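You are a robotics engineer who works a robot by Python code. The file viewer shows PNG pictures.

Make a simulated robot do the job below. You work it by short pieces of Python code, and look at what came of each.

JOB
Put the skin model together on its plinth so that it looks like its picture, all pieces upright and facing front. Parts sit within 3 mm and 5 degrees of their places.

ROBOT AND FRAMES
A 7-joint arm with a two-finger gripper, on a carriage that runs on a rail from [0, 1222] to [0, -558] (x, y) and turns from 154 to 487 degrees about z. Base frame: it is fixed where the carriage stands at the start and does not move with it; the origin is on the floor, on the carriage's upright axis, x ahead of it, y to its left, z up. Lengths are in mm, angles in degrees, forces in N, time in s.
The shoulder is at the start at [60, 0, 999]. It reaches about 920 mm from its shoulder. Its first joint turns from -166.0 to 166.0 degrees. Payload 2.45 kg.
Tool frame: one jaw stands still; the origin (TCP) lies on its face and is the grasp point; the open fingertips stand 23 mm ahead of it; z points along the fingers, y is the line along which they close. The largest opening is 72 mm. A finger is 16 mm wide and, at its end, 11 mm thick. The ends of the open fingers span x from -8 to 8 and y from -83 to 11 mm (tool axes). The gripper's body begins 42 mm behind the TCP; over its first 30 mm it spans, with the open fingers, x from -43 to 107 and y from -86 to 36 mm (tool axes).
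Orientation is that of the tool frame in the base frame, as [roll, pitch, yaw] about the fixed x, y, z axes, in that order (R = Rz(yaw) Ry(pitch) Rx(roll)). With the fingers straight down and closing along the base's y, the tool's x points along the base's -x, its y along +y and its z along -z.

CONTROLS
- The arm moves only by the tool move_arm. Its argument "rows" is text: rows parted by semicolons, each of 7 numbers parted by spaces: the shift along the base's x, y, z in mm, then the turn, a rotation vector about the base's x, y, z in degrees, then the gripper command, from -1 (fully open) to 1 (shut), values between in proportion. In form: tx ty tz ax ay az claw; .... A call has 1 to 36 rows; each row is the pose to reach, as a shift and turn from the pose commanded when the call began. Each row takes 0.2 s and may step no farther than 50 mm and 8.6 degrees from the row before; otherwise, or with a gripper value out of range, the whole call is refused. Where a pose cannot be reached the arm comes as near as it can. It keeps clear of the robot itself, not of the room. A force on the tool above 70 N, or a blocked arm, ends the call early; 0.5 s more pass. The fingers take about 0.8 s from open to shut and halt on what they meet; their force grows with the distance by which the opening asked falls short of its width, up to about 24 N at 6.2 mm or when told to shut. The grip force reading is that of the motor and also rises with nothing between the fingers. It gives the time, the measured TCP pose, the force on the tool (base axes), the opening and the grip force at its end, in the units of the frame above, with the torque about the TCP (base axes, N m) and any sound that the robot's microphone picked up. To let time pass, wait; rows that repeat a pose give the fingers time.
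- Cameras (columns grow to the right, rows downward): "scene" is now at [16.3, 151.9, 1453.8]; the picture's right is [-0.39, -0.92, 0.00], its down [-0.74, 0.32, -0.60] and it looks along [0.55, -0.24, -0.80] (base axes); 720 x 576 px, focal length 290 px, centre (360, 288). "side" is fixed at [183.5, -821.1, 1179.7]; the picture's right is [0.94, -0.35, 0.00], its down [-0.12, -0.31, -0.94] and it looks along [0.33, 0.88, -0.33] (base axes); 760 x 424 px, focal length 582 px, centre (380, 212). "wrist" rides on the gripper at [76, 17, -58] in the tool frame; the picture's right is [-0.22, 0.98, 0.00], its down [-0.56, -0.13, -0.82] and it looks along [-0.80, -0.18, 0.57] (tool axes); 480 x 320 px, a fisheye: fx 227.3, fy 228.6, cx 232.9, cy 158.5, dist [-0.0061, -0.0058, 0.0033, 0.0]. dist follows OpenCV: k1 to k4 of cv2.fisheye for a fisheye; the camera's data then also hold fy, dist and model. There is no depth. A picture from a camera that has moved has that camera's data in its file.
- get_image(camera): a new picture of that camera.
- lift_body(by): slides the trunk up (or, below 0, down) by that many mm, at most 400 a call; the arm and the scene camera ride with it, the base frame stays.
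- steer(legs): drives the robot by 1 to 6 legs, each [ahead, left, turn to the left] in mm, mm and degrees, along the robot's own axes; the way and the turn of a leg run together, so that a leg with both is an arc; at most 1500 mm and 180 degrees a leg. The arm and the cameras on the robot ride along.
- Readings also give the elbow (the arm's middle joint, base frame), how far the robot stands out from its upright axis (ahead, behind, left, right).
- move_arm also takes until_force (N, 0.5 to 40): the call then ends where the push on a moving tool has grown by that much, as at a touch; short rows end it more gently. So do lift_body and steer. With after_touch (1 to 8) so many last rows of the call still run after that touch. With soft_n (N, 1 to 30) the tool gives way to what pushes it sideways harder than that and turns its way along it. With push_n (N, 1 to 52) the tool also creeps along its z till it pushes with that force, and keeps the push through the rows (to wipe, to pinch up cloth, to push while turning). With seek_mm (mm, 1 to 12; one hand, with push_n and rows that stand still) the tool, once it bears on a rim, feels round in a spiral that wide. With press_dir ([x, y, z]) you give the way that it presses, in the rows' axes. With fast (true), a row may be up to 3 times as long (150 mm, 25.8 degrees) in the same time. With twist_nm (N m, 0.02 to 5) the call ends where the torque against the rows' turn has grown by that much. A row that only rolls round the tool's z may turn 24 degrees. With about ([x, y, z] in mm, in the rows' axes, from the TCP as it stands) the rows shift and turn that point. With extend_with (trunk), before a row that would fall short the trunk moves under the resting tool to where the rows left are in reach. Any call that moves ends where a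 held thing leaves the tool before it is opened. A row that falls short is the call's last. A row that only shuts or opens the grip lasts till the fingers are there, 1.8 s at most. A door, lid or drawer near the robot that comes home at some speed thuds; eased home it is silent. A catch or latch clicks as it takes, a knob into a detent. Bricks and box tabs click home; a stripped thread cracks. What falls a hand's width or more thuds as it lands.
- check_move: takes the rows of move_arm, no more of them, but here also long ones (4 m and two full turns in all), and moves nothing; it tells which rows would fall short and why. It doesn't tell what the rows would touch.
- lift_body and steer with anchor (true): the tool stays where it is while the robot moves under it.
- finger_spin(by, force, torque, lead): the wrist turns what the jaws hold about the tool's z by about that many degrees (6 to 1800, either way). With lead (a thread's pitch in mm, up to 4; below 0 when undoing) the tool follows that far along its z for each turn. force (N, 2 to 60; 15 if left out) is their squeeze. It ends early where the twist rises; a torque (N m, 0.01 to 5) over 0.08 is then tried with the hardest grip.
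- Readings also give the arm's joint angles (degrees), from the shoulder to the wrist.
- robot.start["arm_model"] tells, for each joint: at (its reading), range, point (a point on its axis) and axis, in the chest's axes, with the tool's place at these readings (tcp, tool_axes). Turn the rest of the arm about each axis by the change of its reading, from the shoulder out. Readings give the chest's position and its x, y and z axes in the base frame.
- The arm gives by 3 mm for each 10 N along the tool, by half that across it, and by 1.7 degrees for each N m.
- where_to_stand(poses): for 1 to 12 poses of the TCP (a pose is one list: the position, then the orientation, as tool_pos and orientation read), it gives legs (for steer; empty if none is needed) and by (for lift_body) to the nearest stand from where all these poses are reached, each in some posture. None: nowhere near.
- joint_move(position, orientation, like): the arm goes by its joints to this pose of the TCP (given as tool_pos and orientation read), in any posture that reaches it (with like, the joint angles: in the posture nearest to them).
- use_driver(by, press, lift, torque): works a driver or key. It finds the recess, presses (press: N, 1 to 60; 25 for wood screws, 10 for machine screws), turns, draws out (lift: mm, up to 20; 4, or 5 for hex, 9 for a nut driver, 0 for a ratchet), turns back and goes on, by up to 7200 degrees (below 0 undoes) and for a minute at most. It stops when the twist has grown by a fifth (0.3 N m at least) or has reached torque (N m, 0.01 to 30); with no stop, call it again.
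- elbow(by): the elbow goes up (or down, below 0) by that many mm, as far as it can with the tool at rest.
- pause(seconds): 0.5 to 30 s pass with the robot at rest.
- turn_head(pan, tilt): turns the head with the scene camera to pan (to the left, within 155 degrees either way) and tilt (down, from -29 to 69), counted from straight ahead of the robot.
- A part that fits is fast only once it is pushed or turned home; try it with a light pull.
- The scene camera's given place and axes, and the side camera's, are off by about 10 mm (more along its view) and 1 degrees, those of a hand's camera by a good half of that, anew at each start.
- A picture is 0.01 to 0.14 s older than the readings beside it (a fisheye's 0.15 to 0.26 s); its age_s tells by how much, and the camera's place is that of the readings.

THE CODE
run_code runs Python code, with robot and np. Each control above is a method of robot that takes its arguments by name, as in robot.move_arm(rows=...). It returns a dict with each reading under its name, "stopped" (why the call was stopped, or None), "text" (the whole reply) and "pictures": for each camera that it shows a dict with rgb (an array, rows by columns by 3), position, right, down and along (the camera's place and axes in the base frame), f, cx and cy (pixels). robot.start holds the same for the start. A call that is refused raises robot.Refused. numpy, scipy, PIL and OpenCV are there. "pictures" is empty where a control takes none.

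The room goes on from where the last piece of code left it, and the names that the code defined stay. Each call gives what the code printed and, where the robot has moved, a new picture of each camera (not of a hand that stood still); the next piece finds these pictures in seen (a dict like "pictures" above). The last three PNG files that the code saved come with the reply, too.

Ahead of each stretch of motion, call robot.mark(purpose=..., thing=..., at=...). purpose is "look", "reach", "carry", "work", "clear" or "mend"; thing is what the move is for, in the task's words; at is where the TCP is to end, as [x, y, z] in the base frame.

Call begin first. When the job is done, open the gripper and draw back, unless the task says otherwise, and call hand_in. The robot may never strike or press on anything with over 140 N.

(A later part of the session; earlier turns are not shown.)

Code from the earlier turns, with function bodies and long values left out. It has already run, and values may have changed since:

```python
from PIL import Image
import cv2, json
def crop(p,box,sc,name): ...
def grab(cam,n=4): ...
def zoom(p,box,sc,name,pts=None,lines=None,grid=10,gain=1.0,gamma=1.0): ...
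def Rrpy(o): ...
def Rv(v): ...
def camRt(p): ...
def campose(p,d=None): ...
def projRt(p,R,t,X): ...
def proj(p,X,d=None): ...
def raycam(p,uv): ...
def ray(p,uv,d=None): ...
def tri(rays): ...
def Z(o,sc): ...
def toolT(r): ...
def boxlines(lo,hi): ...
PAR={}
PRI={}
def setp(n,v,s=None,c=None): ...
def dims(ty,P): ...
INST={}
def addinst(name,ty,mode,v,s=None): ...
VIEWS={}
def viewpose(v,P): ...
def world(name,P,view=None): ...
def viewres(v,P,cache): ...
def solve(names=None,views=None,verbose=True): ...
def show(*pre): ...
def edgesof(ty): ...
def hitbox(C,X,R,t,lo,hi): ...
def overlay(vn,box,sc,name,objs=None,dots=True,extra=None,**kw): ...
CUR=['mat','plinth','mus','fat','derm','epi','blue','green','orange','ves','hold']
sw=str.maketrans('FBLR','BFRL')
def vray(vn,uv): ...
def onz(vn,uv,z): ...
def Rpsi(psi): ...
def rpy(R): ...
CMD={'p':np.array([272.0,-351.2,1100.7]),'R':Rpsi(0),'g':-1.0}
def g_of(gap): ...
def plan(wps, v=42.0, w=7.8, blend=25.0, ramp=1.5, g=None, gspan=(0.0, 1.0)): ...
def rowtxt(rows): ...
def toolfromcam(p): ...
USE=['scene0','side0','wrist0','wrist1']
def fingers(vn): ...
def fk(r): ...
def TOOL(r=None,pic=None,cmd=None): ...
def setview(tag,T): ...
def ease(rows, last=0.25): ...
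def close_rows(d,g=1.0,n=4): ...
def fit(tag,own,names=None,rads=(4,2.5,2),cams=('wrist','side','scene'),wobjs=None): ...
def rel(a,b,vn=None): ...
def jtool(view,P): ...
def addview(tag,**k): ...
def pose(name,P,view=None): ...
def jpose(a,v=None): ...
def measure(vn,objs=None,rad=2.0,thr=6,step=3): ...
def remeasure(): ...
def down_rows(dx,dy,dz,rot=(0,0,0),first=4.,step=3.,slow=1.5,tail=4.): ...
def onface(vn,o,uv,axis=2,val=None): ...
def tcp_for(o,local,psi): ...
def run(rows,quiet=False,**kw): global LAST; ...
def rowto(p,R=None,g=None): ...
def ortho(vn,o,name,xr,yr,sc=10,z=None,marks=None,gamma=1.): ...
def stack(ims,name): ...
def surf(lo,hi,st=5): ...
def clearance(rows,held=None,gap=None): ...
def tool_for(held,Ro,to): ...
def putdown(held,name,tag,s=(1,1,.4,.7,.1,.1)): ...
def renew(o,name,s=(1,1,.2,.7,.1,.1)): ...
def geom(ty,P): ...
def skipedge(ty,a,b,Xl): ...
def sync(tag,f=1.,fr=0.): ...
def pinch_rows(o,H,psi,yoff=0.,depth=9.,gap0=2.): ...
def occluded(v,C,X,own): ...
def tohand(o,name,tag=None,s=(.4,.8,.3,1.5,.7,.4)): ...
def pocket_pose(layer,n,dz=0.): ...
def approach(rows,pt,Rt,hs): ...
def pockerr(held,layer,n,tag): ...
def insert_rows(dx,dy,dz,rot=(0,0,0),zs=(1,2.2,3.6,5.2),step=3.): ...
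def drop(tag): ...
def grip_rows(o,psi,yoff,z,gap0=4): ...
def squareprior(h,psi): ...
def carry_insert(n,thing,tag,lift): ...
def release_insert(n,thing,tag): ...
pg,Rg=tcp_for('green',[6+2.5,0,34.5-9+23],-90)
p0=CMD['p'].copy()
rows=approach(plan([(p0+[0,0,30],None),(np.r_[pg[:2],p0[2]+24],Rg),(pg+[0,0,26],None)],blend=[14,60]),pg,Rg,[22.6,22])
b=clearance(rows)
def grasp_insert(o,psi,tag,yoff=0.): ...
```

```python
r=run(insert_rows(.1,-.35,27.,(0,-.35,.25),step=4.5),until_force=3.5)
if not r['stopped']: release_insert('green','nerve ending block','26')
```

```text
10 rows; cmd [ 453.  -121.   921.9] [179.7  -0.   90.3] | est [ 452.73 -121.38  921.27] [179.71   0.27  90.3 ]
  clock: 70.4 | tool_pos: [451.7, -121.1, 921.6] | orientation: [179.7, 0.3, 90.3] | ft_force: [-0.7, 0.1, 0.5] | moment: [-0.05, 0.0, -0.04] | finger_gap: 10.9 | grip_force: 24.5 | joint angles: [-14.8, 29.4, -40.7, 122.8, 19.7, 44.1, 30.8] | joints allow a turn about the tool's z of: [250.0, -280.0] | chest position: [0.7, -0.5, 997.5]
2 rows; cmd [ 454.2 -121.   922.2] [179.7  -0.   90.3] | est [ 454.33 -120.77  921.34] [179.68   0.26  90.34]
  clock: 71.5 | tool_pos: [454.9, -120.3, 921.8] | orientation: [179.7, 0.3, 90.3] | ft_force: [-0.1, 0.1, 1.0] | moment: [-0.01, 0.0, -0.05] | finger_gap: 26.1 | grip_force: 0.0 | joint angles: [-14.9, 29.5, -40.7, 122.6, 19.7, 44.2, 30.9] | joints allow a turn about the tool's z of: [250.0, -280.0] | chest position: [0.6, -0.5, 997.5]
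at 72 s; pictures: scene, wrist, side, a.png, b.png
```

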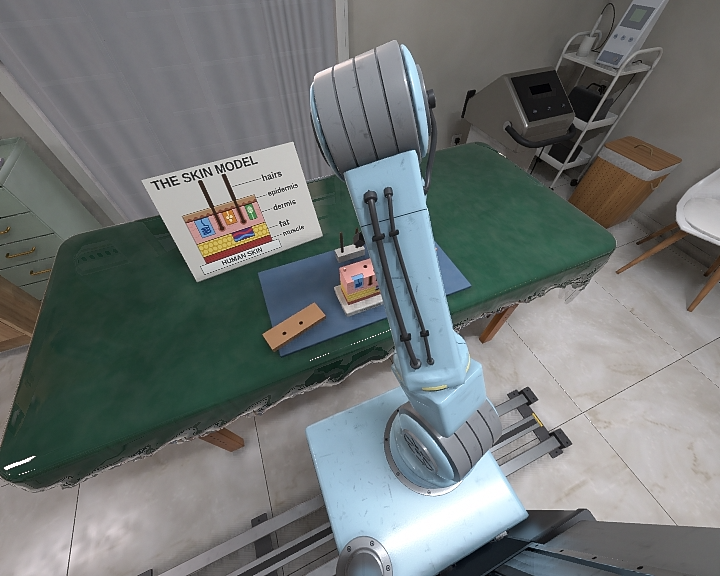

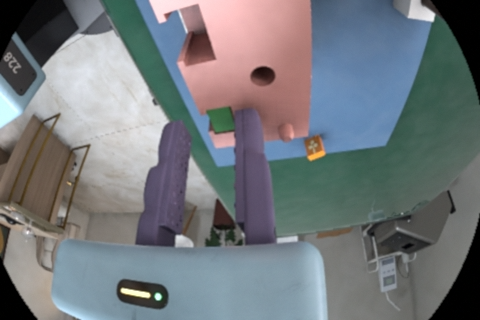

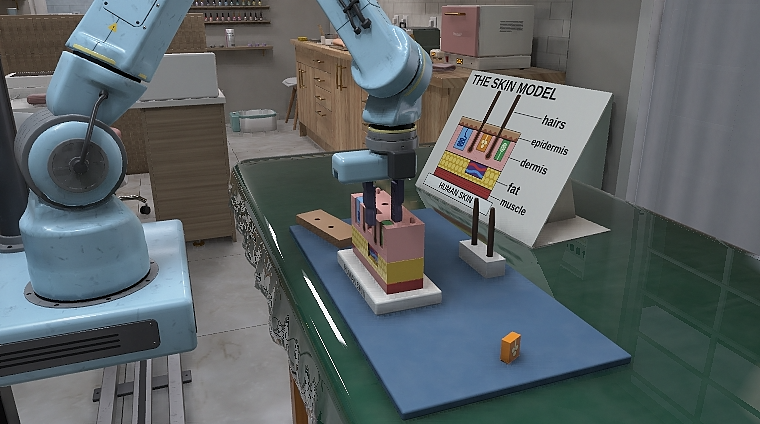

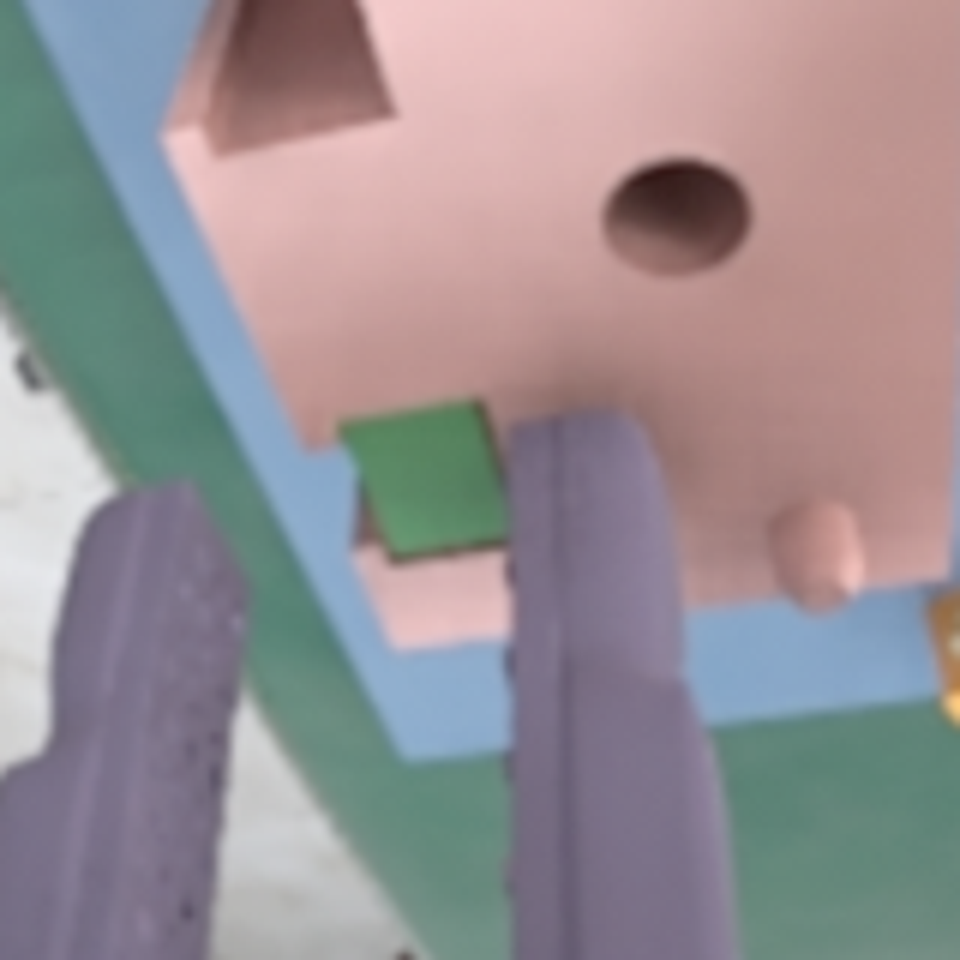

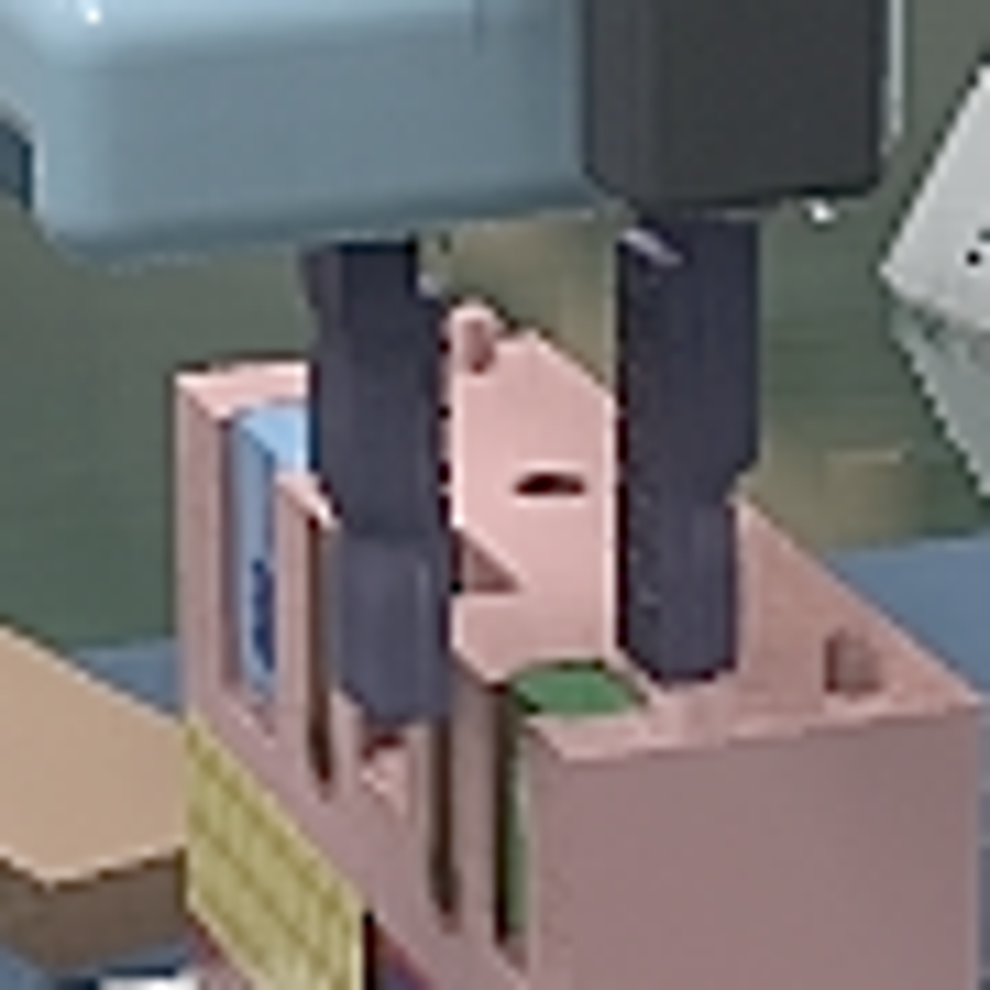

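```python
def face(vn,o,side,sc=12):
    v=VIEWS[vn]; R,t=viewpose(v,PAR); Ro,to=jpose(o,v); D,W,H=dims(INST[o][0],PAR)
    ys=(W/2+2-np.arange(int((W+4)*sc))/sc)*(-side); zs=H+2-np.arange(int((H+4)*sc))/sc
    Yg,Zg=np.meshgrid(ys,zs); uv=projRt(v,R,t,np.c_[np.full(Yg.size,side*D/2),Yg.ravel(),Zg.ravel()]@Ro.T+to).reshape(*Yg.shape,2).astype(np.float32)
    return Image.fromarray(cv2.remap(v['rgb'],uv[...,0],uv[...,1],cv2.INTER_CUBIC))
ims=[face('side0','orange',-1),face('wrist10','orange',1),face('side0','blue',-1,9),face('wrist15','blue',1,9)]
o=Image.new('RGB',(sum(i.width+5 for i in ims),max(i.height for i in ims))); x=0
for i in ims: o.paste(i,(x,0)); x+=i.width+5
o.save('a.png'); show('x_orange','d_orange')
```

```text
d_orange [12.27 23.83 29.65] +- [0.12 0.17 0.1 ]
x_orange [ 532.54 -307.18  114.77] +- [0.17 0.15 0.4 ]
at 72 s; pictures: a.png
```

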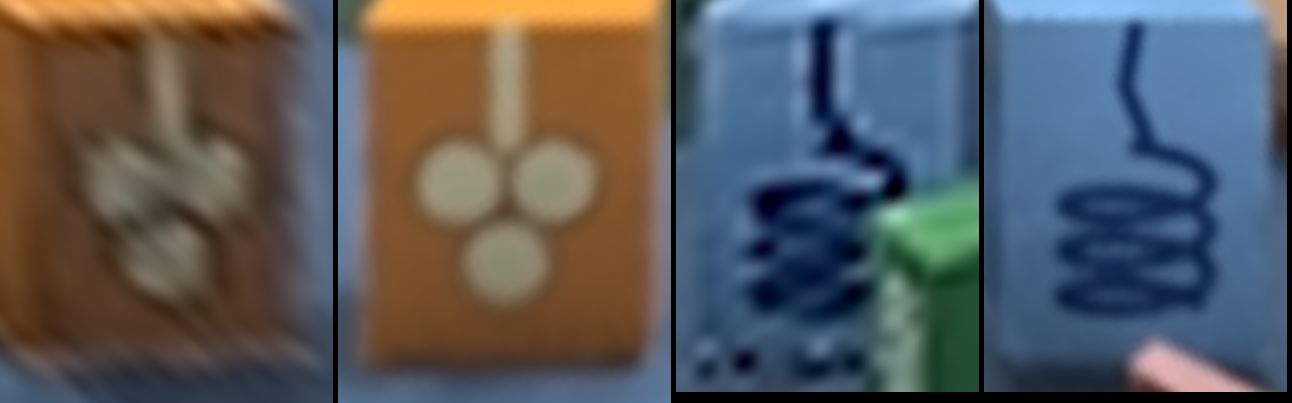

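```python
for v in VIEWS.values():
    v['pts']=[(o,k.translate(sw) if o=='orange' else k,uv,s) for o,k,uv,s in v['pts']]
PAR['x_orange'][2]-=180; PRI['x_orange'][0][2]-=180
for vn in USE:
    if 'orange' in VIEWS[vn]['edges']: measure(vn,['orange'],rad=1.5)
pg,Rg=tcp_for('orange',[6+2.5,0,29.6-9+23],-90); p0=CMD['p'].copy(); print(pg)
rows=approach(plan([(p0+[0,0,30],None),(np.r_[pg[:2],p0[2]+10],Rg),(pg+[0,0,26],None)],blend=[14,60]),pg,Rg,[22.6,22])
b=clearance(rows); assert min(v[0] for k,v in b.items() if k!='dermP')>7
t=robot.check_move(rows=rowtxt(rows))['text']; print(t); assert 'every row' in t
robot.mark(purpose='reach',thing='oil gland block',at=pg.round(1).tolist())
r=run(rows); addview('27'); PRI['j_27'][1][:3]=[.8,.8,1.5]
fit('27',[],cams=('wrist',),rads=(3,2,1.5)); solve(views=USE,verbose=False)
show('x_orange','d_orange','j_27'); print(jtool(VIEWS['wrist27'],PAR)[1]-CMD['p'])
overlay('wrist27',(150,30,290,170),8,'a.png',grid=0,gamma=.7)
```

```text
[ 536.10117037 -314.89657894  821.48178106]
clearance {'dermP': (4.7, 0.25), 'dermPpR': (9.4, 0.5), 'orange': (13.2, 14.0)}
every row is in reach
14 rows; cmd [ 536.1 -314.9  843.5] [180.    0.   24.8] | est [ 536.39 -315.45  842.17] [179.99   0.11  24.71]
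  clock: 74.5 | tool_pos: [535.9, -316.0, 842.3] | orientation: [-179.9, 0.0, 24.7] | ft_force: [0.2, -0.1, 0.7] | moment: [0.01, 0.02, -0.02] | finger_gap: 26.1 | grip_force: 0.0 | joint angles: [4.7, 58.8, -49.2, 90.4, 33.6, 65.3, 66.6] | joints allow a turn about the tool's z of: [170.0, -310.0] | chest position: [0.6, -0.5, 997.5]
d_orange [11.86 23.81 29.69] +- [0.08 0.14 0.09]
x_orange [ 532.44 -307.08  -63.62] +- [0.16 0.15 0.27]
j_27 [0.65 1.19 0.51 0.02 0.   0.04] +- [0.24 0.19 0.18 0.04 0.05 0.04]
[ 0.83622858  0.8309382  -0.34388977]
at 75 s; pictures: scene, wrist, side, a.png
```

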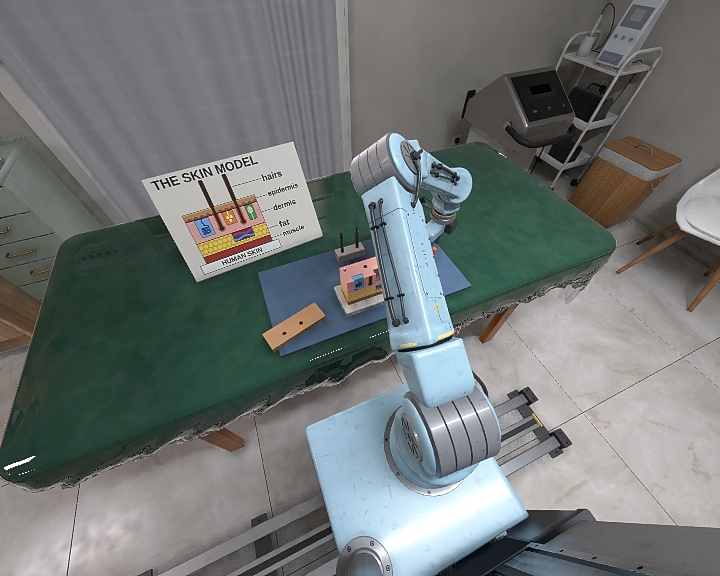

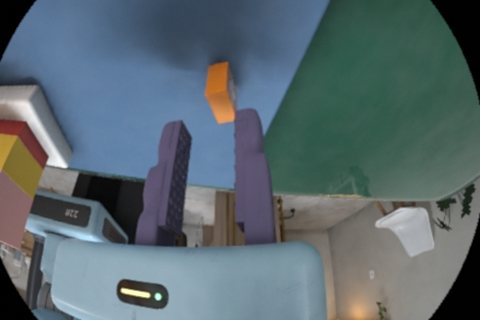

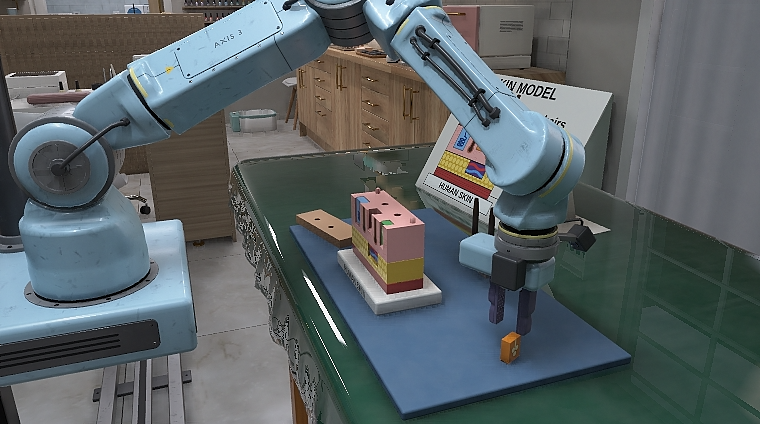

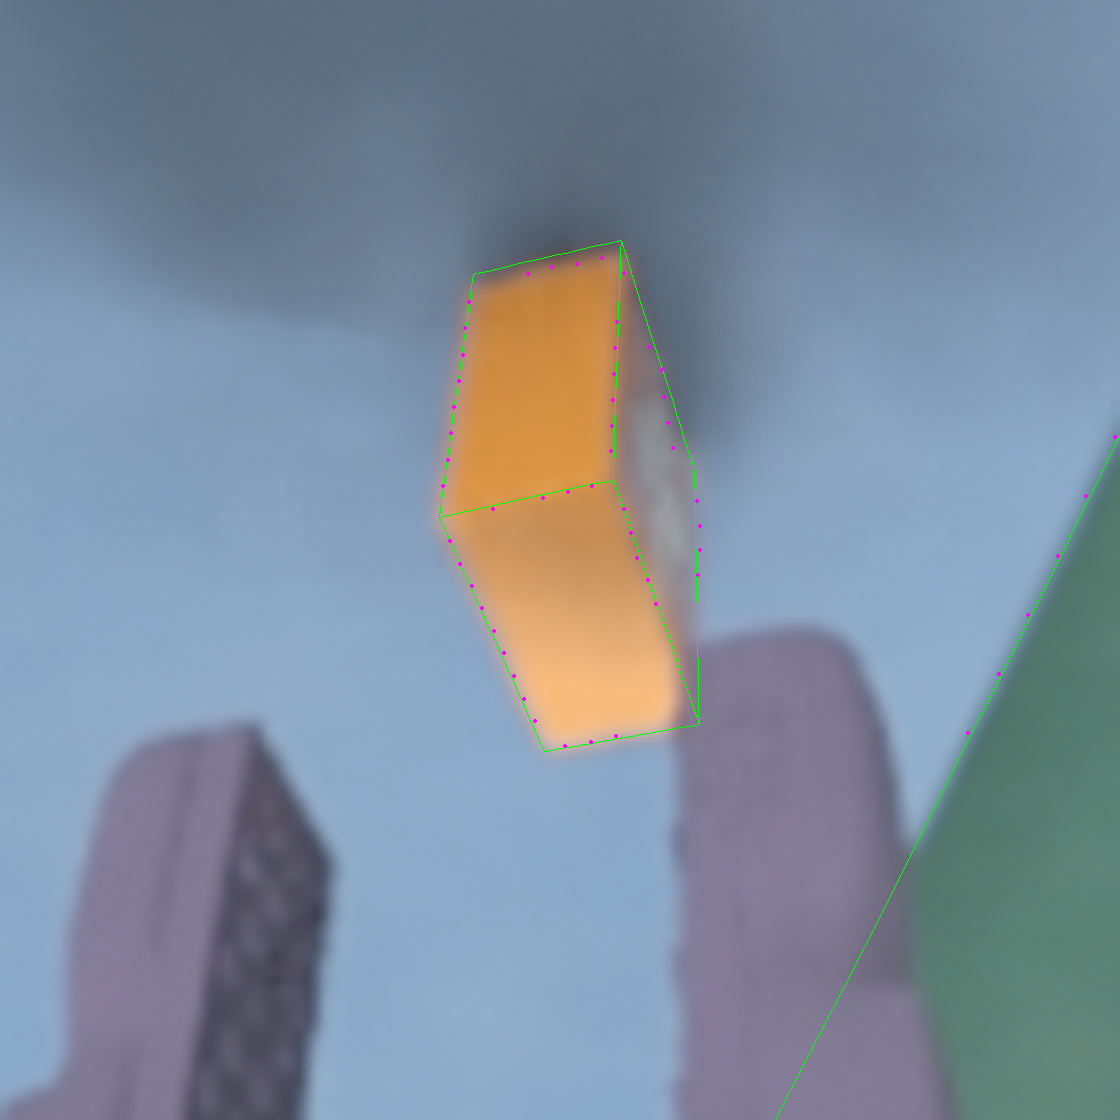

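```python
sync('27',.7,.5)
grasp_insert('orange',-90,'28')
```

```text
sync [ 0.84  0.83 -0.34] [-0.04  0.1  -0.02]
clearance {'orange': (0.1, 6.0)}
7 rows; cmd [ 535.1 -312.5  821.6] [180.    0.   26.4] | est [ 534.06 -313.39  820.92] [179.95   0.11  26.15]
  clock: 76.5 | tool_pos: [533.2, -312.7, 821.3] | orientation: [180.0, 0.2, 26.2] | ft_force: [1.0, 0.7, 0.1] | moment: [0.01, -0.03, -0.01] | finger_gap: 10.6 | grip_force: 23.3 | joint angles: [4.8, 60.7, -48.5, 91.3, 36.8, 63.1, 64.2] | joints allow a turn about the tool's z of: [170.0, -310.0] | chest position: [0.4, -0.8, 998.4]
orangeH prior [ 0.62 -5.93 43.69 90.24  0.05  0.12]
j_28 [ 0.53  0.73  0.64 -0.    0.   -0.01] +- [0.35 0.26 0.18 0.05 0.05 0.05]
x_orangeH [ 0.17 -5.79 43.9  89.83  0.06 -0.11] +- [0.19 0.1  0.18 0.29 0.22 0.2 ]
at 76 s; pictures: scene, wrist, side, a.png
```

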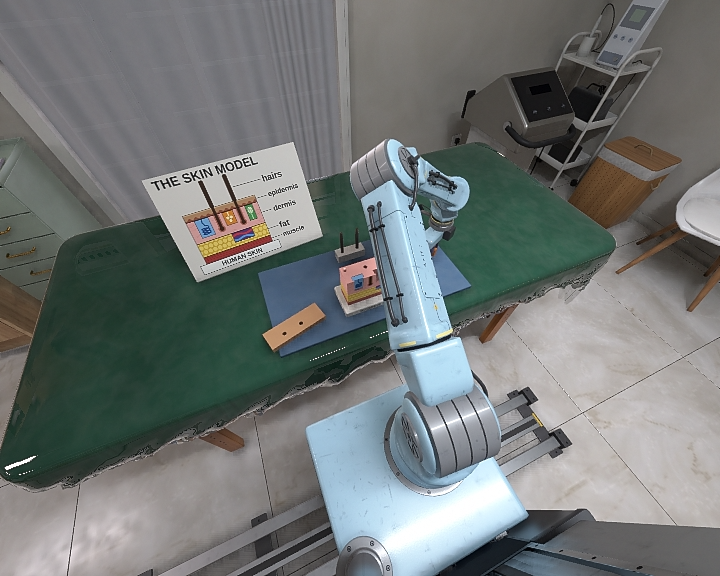

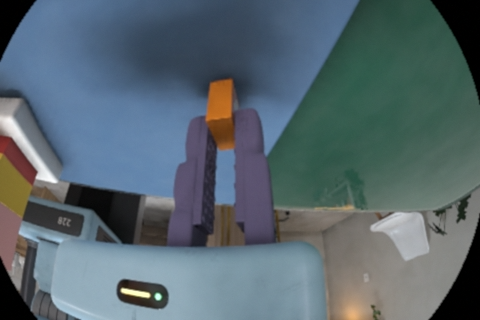

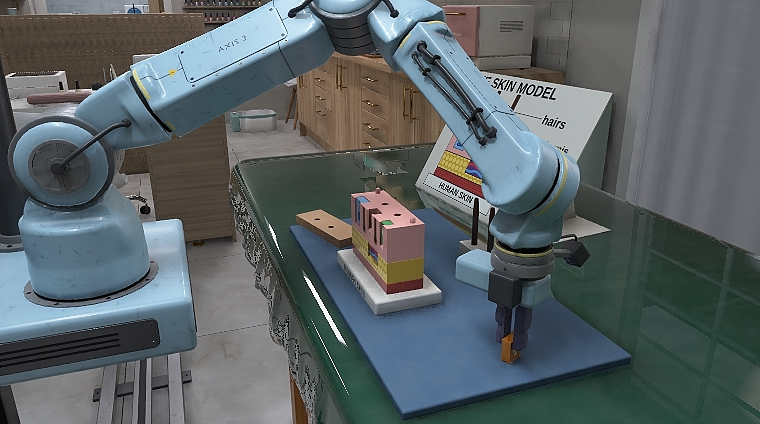

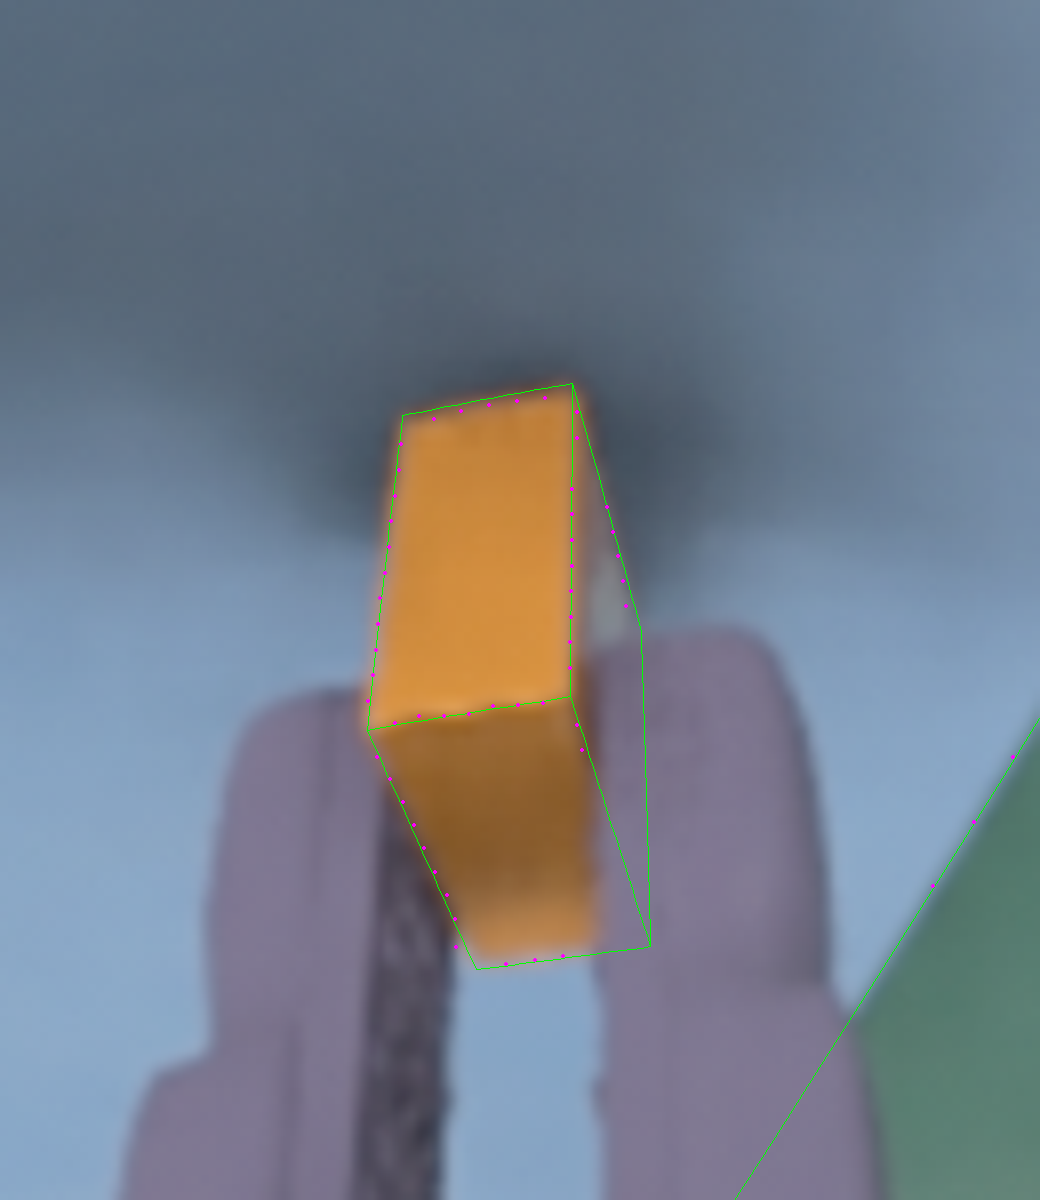

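```python
setp('x_orangeH',[.3,-5.78,43.85,90,0,0],[.25,.25,.25,.3,.25,.2])
sync('28',.6,.5)
e,a=carry_insert('orange','oil gland block','29',np.array([-5,15]))
```

```text
sync [-0.52 -0.21 -0.03] [-0.09  0.08 -0.24]
[452.80868743 -71.8900444  941.94694689] [180.           0.          90.00920836]
clearance {'dermP': (3.1, 18.0), 'dermPpR': (16.4, 10.25)}
18 rows; cmd [452.8 -71.9 945. ] [180.   0.  90.] | est [452.38 -72.29 944.35] [-179.73    0.04   89.82]
  clock: 80.2 | tool_pos: [452.1, -71.0, 944.8] | orientation: [-179.7, 0.0, 89.8] | ft_force: [-0.2, 0.7, 0.0] | moment: [-0.01, 0.01, 0.02] | finger_gap: 10.6 | grip_force: 24.0 | joint angles: [-25.1, 26.4, -44.6, 123.5, 15.9, 47.5, 39.2] | joints allow a turn about the tool's z of: [240.0, -280.0] | chest position: [0.5, -0.7, 998.2]
off pocket [-0.74  0.12  3.51] [-0.2   0.21 -0.17] | true-cmd [-0.49  0.3   0.49]
off pocket [-0.81 -0.12  3.49] [-0.31  0.18 -0.22] | true-cmd [-0.64  0.1   0.48]
k_x [-11.22 -24.35] +- [0.03 0.1 ]
k_orange [-8.78 25.18 30.  ] +- [0.09 0.15 1.  ]
x_dermP [464.82 -62.62 848.1   -0.01   0.06  -0.02] +- [0.11 0.14 0.13 0.05 0.04 0.08]
x_orangeH [ 0.06 -5.76 43.92 89.92 -0.09 -0.21] +- [0.16 0.1  0.17 0.21 0.15 0.16]
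j_29 [-0.36  0.35  0.93 -0.06 -0.01  0.03] +- [0.14 0.21 0.19 0.04 0.04 0.04]
at 80 s; pictures: scene, wrist, side, a.png, c.png, b.png
```

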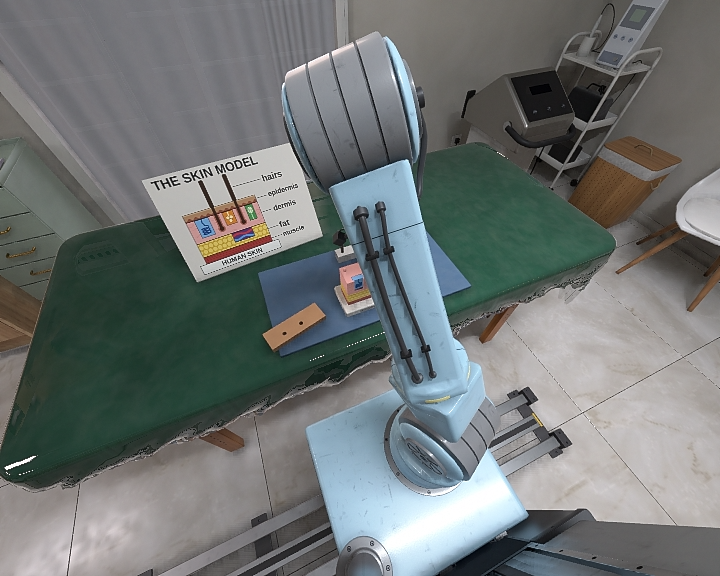

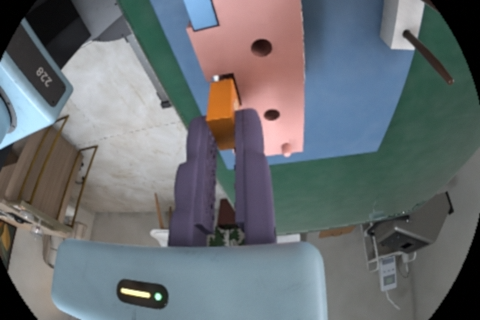

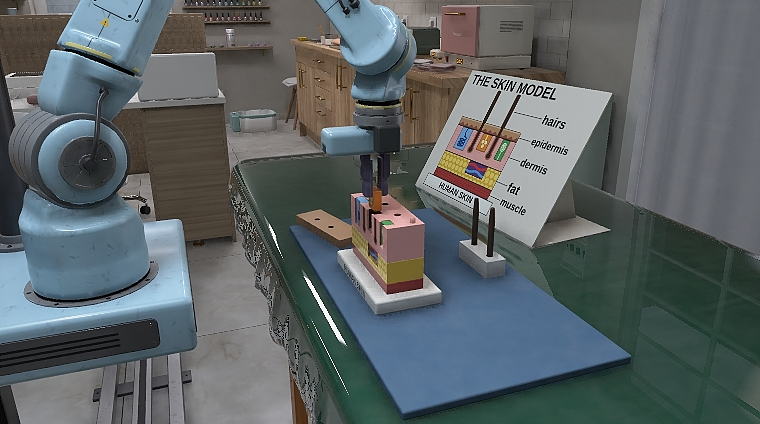

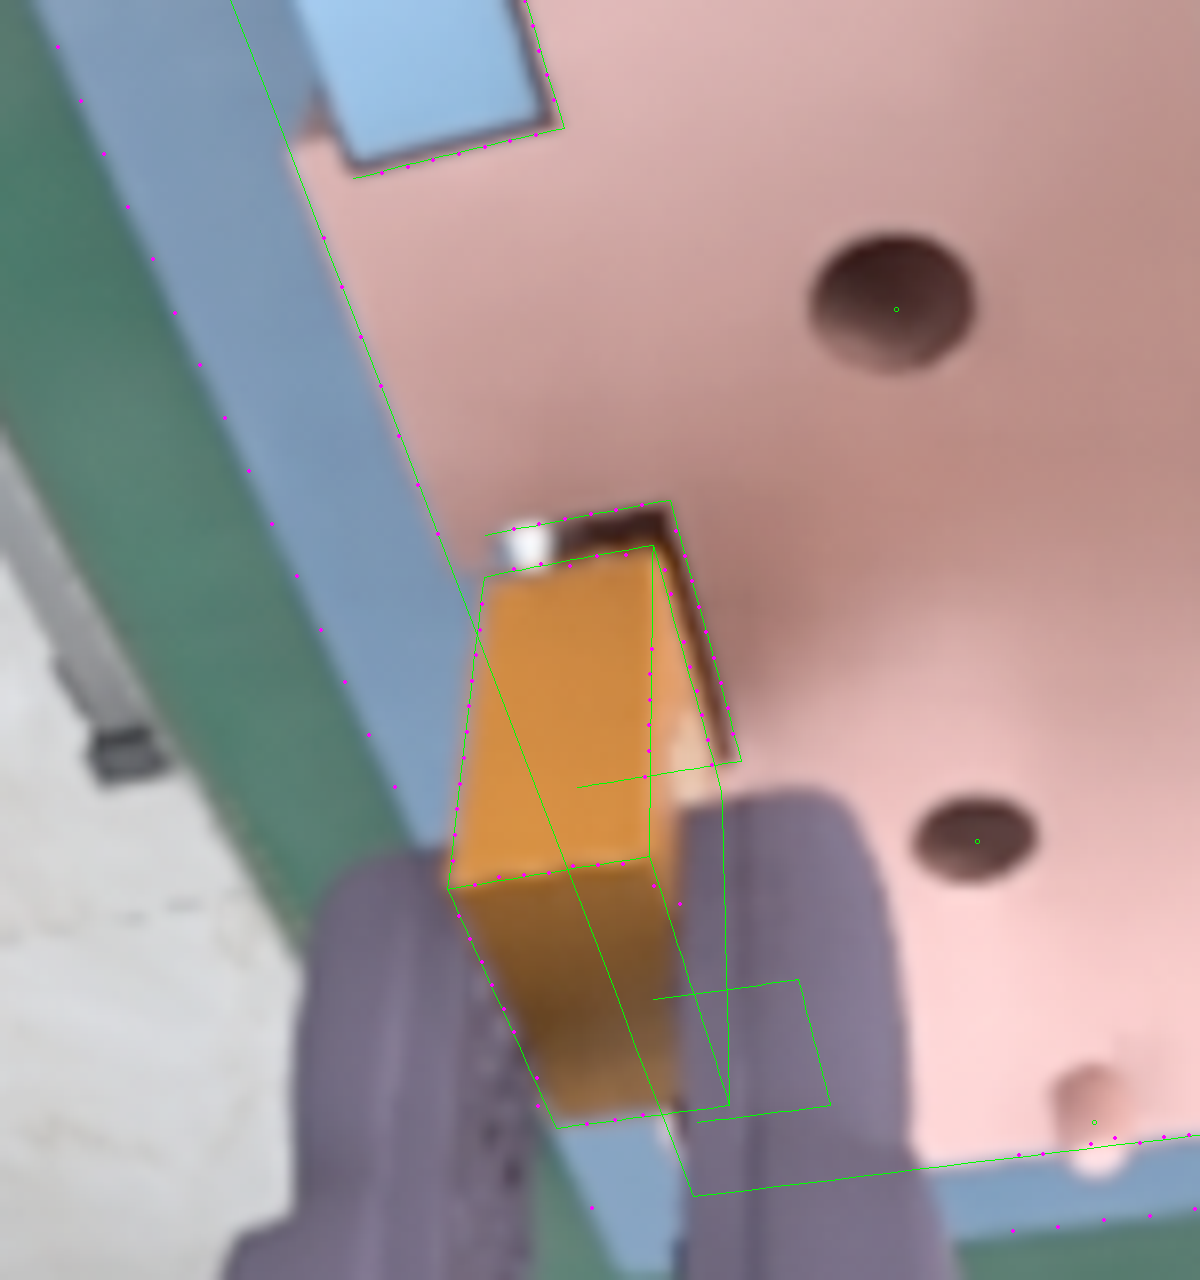

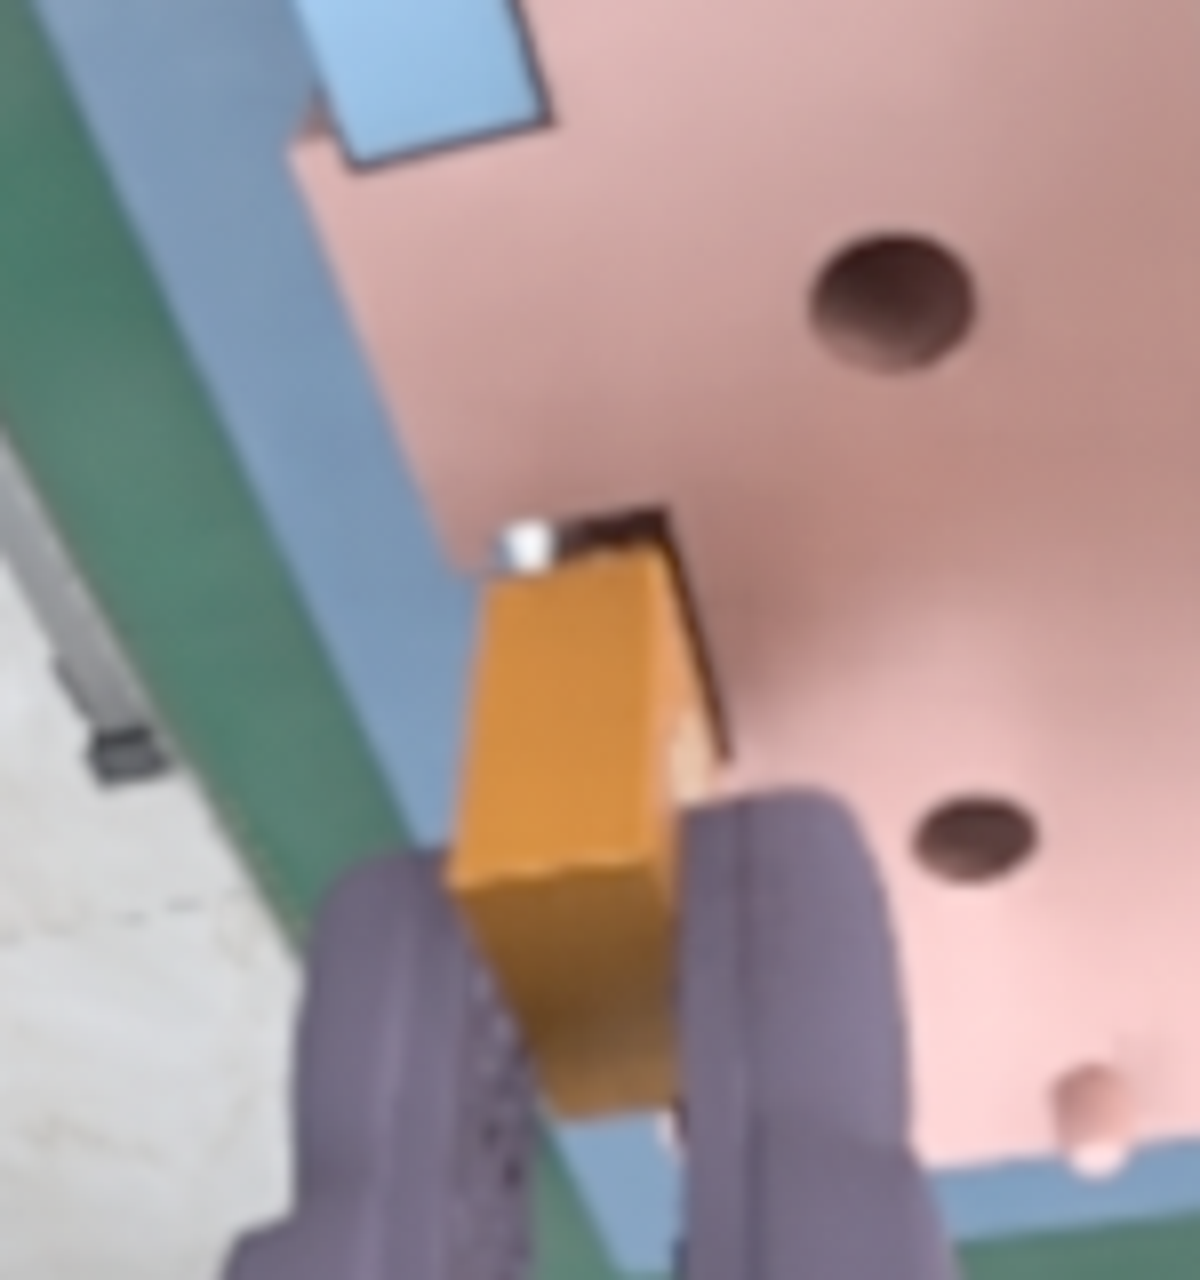

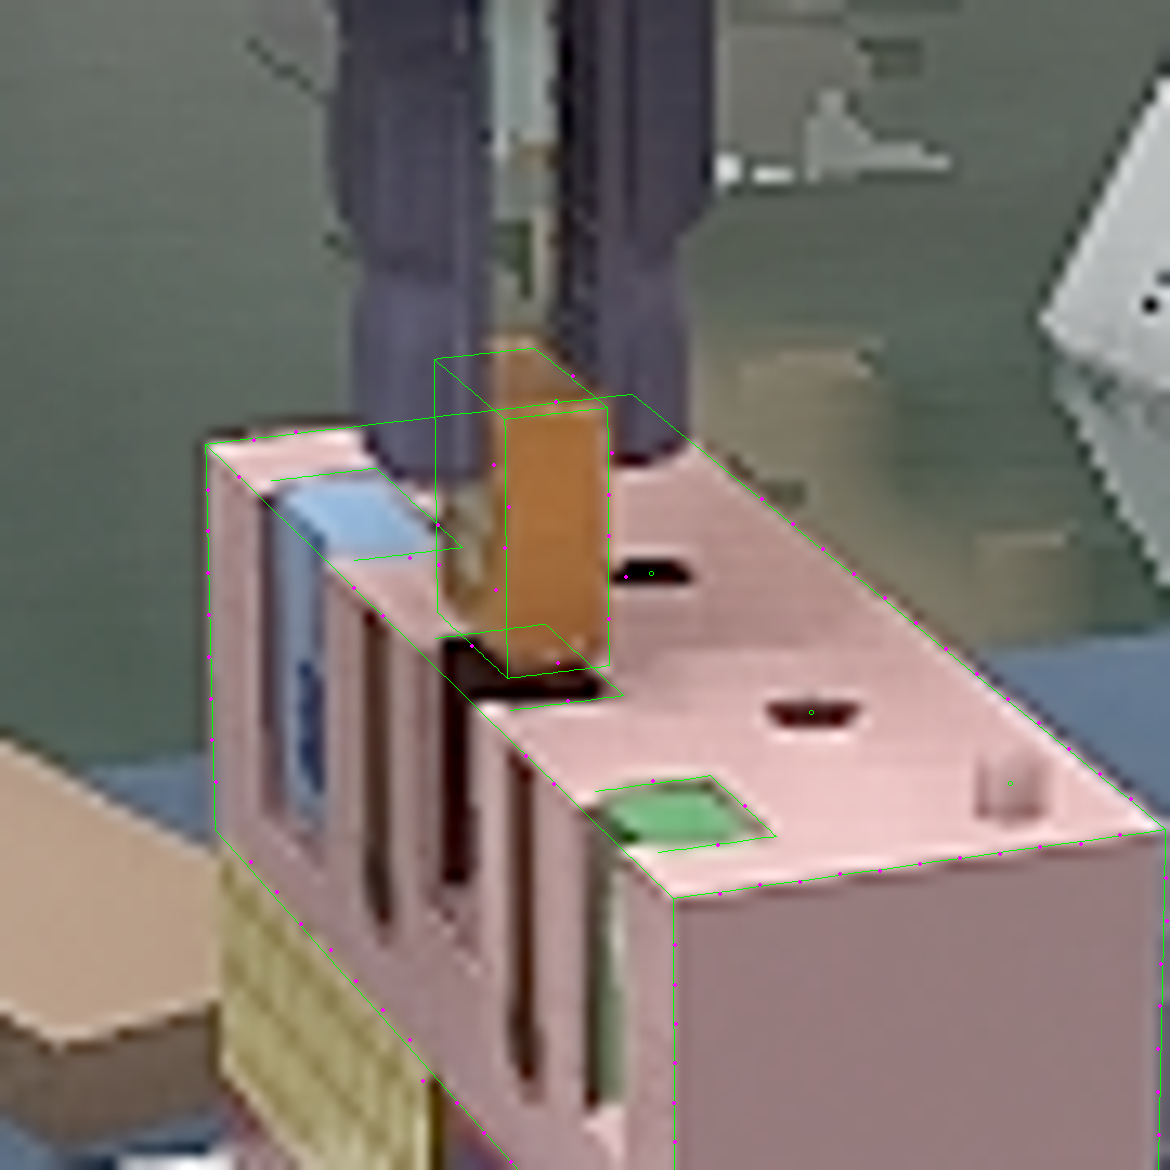

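```python
r=run(insert_rows(.7,.2,22.8,(0,0,.15),step=4.5),until_force=3.5)
if not r['stopped']: release_insert('orange','oil gland block','30')
```

```text
9 rows; cmd [453.5 -71.7 922.2] [180.    0.   90.2] | est [453.25 -72.53 921.36] [-179.95    0.18   90.13]
  clock: 82.4 | tool_pos: [453.7, -72.5, 922.4] | orientation: [180.0, 0.2, 90.1] | ft_force: [0.7, -0.7, 0.0] | moment: [0.02, 0.0, -0.03] | finger_gap: 10.6 | grip_force: 23.9 | joint angles: [-22.8, 28.8, -41.9, 124.7, 20.3, 43.5, 37.2] | joints allow a turn about the tool's z of: [240.0, -290.0] | chest position: [0.5, -0.7, 998.2]
2 rows; cmd [454.7 -71.7 922.5] [180.    0.   90.2] | est [454.63 -71.78 922.52] [179.99   0.17  90.18]
  clock: 83.5 | tool_pos: [454.6, -71.3, 922.9] | orientation: [180.0, 0.2, 90.1] | ft_force: [0.7, -0.8, 0.1] | moment: [-0.03, 0.01, -0.01] | finger_gap: 26.1 | grip_force: 0.0 | joint angles: [-23.0, 28.8, -42.0, 124.4, 20.1, 43.8, 37.3] | joints allow a turn about the tool's z of: [240.0, -290.0] | chest position: [0.5, -0.7, 998.2]
at 84 s; pictures: scene, wrist, side, a.png, b.png
```

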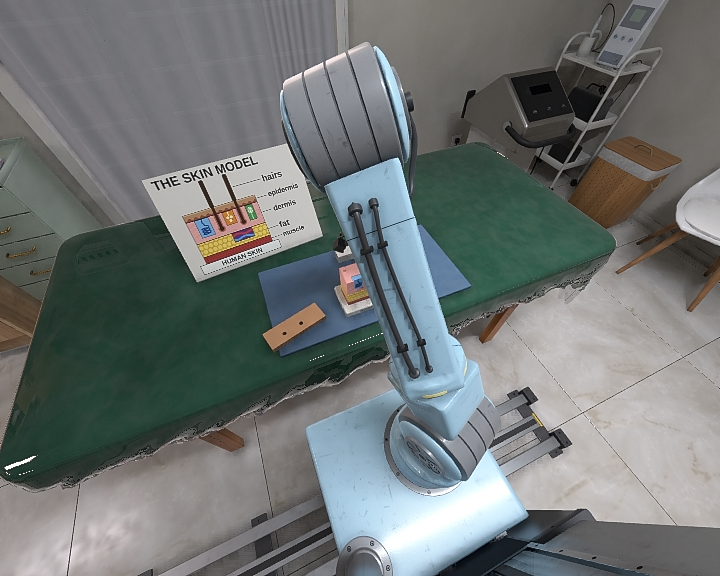

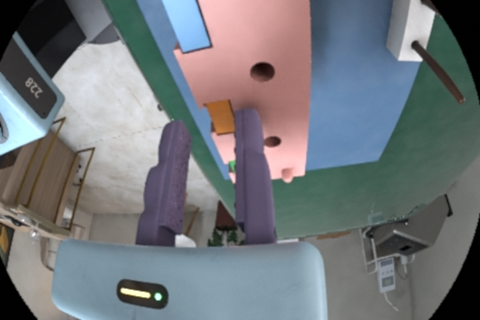

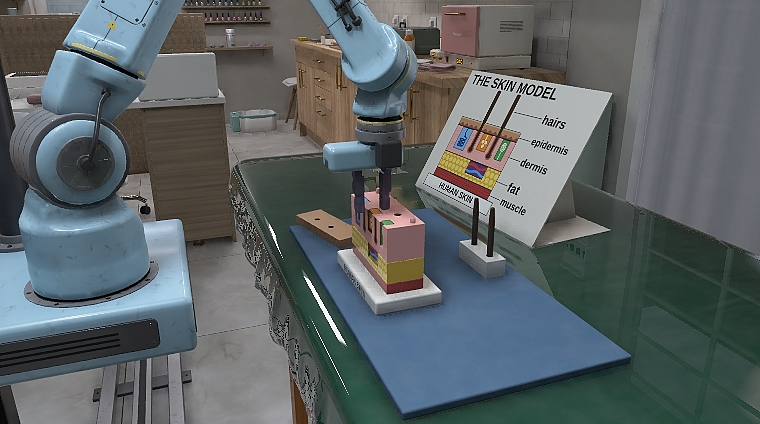

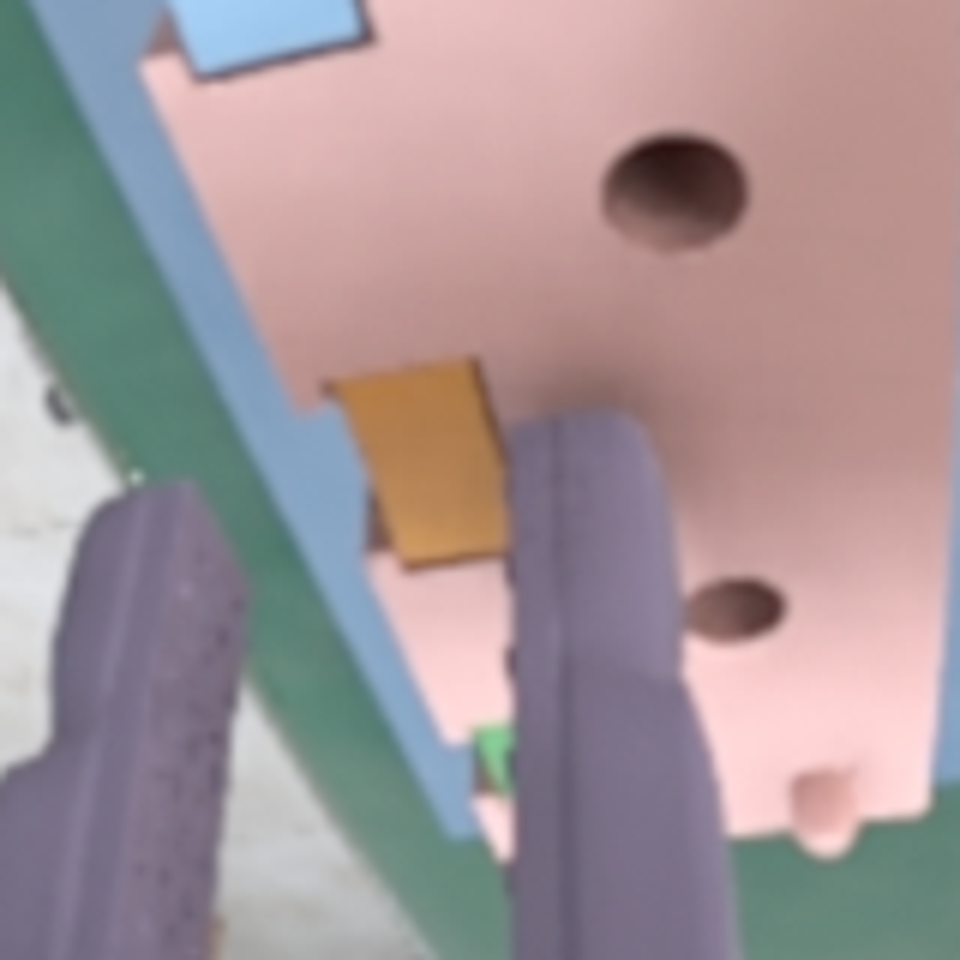

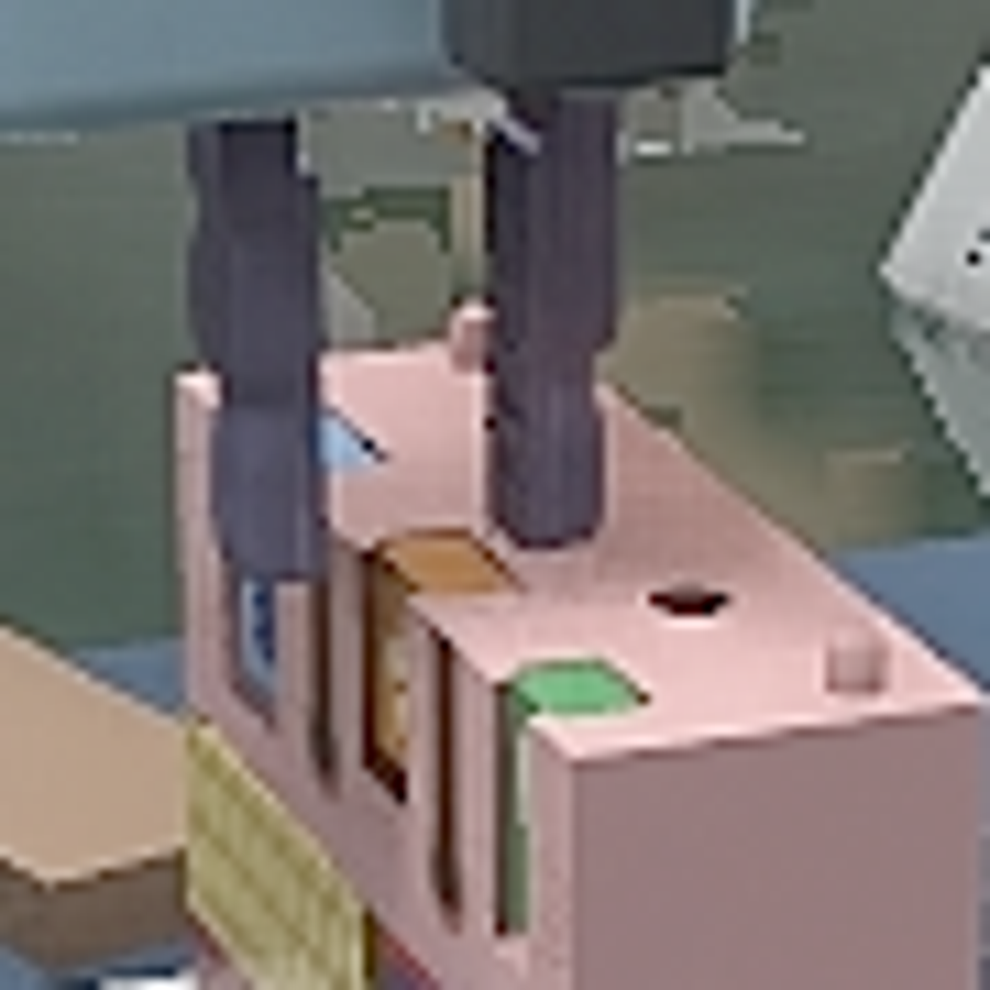

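```python
pg,Rg=tcp_for('epi',[-27.4-7,0,27],90); p0=CMD['p'].copy(); print(pg,PAR['x_epi'])
rows=approach(plan([(p0+[0,0,32],None),(np.r_[pg[:2],p0[2]+14],Rg),(pg+[0,0,36],None)],blend=[14,70],g=-1),pg,Rg,[32.6,32])
b=clearance(rows); assert min(v[0] for k,v in b.items() if k!='dermP')>7
robot.mark(purpose='reach',thing='epidermis layer',at=pg.round(1).tolist())
r=run(rows); addview('31'); PRI['j_31'][1][:3]=[.8,.8,1.5]
fit('31',[],cams=('wrist',),rads=(4,2,1.5)); solve(views=USE,verbose=False)
show('x_epi','h_epi','j_31'); print(jtool(VIEWS['wrist31'],PAR)[1]-CMD['p'])
overlay('wrist31',(0,0,480,320),3,'a.png',grid=0,gamma=.8,objs=['epi','mat'])
zoom(VIEWS['scene31'],(330,230,420,320),10,'b.png',grid=0);
```

```text
[473.48770381 178.24366752 804.93270669] [440.35040685 169.00897477 195.57207568]
clearance {'dermP': (4.9, 0.25), 'dermPpL': (17.5, 3.5), 'epi': (21.4, 12.0)}
12 rows; cmd [473.5 178.2 836.9] [-180.     0.   105.6] | est [472.87 178.13 836.25] [-179.98    0.31  105.36]
  clock: 86.1 | tool_pos: [472.4, 177.9, 836.3] | orientation: [-179.9, 0.3, 105.3] | ft_force: [-0.2, -0.3, -0.3] | moment: [-0.01, 0.03, -0.03] | finger_gap: 72.2 | grip_force: 0.1 | joint angles: [-45.5, 41.4, -29.3, 117.4, 29.3, 35.8, 53.8] | joints allow a turn about the tool's z of: [210.0, -310.0] | chest position: [0.5, -0.7, 998.0]
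h_epi [15.77] +- [0.07]
x_epi [440.37 169.04 195.55] +- [0.19 0.19 0.06]
j_31 [ 0.29 -0.43  1.35 -0.04 -0.05  0.03] +- [0.2  0.33 0.18 0.04 0.04 0.04]
[-0.11810868 -0.50457878  0.90390719]
at 86 s; pictures: scene, wrist, side, a.png, b.png
```

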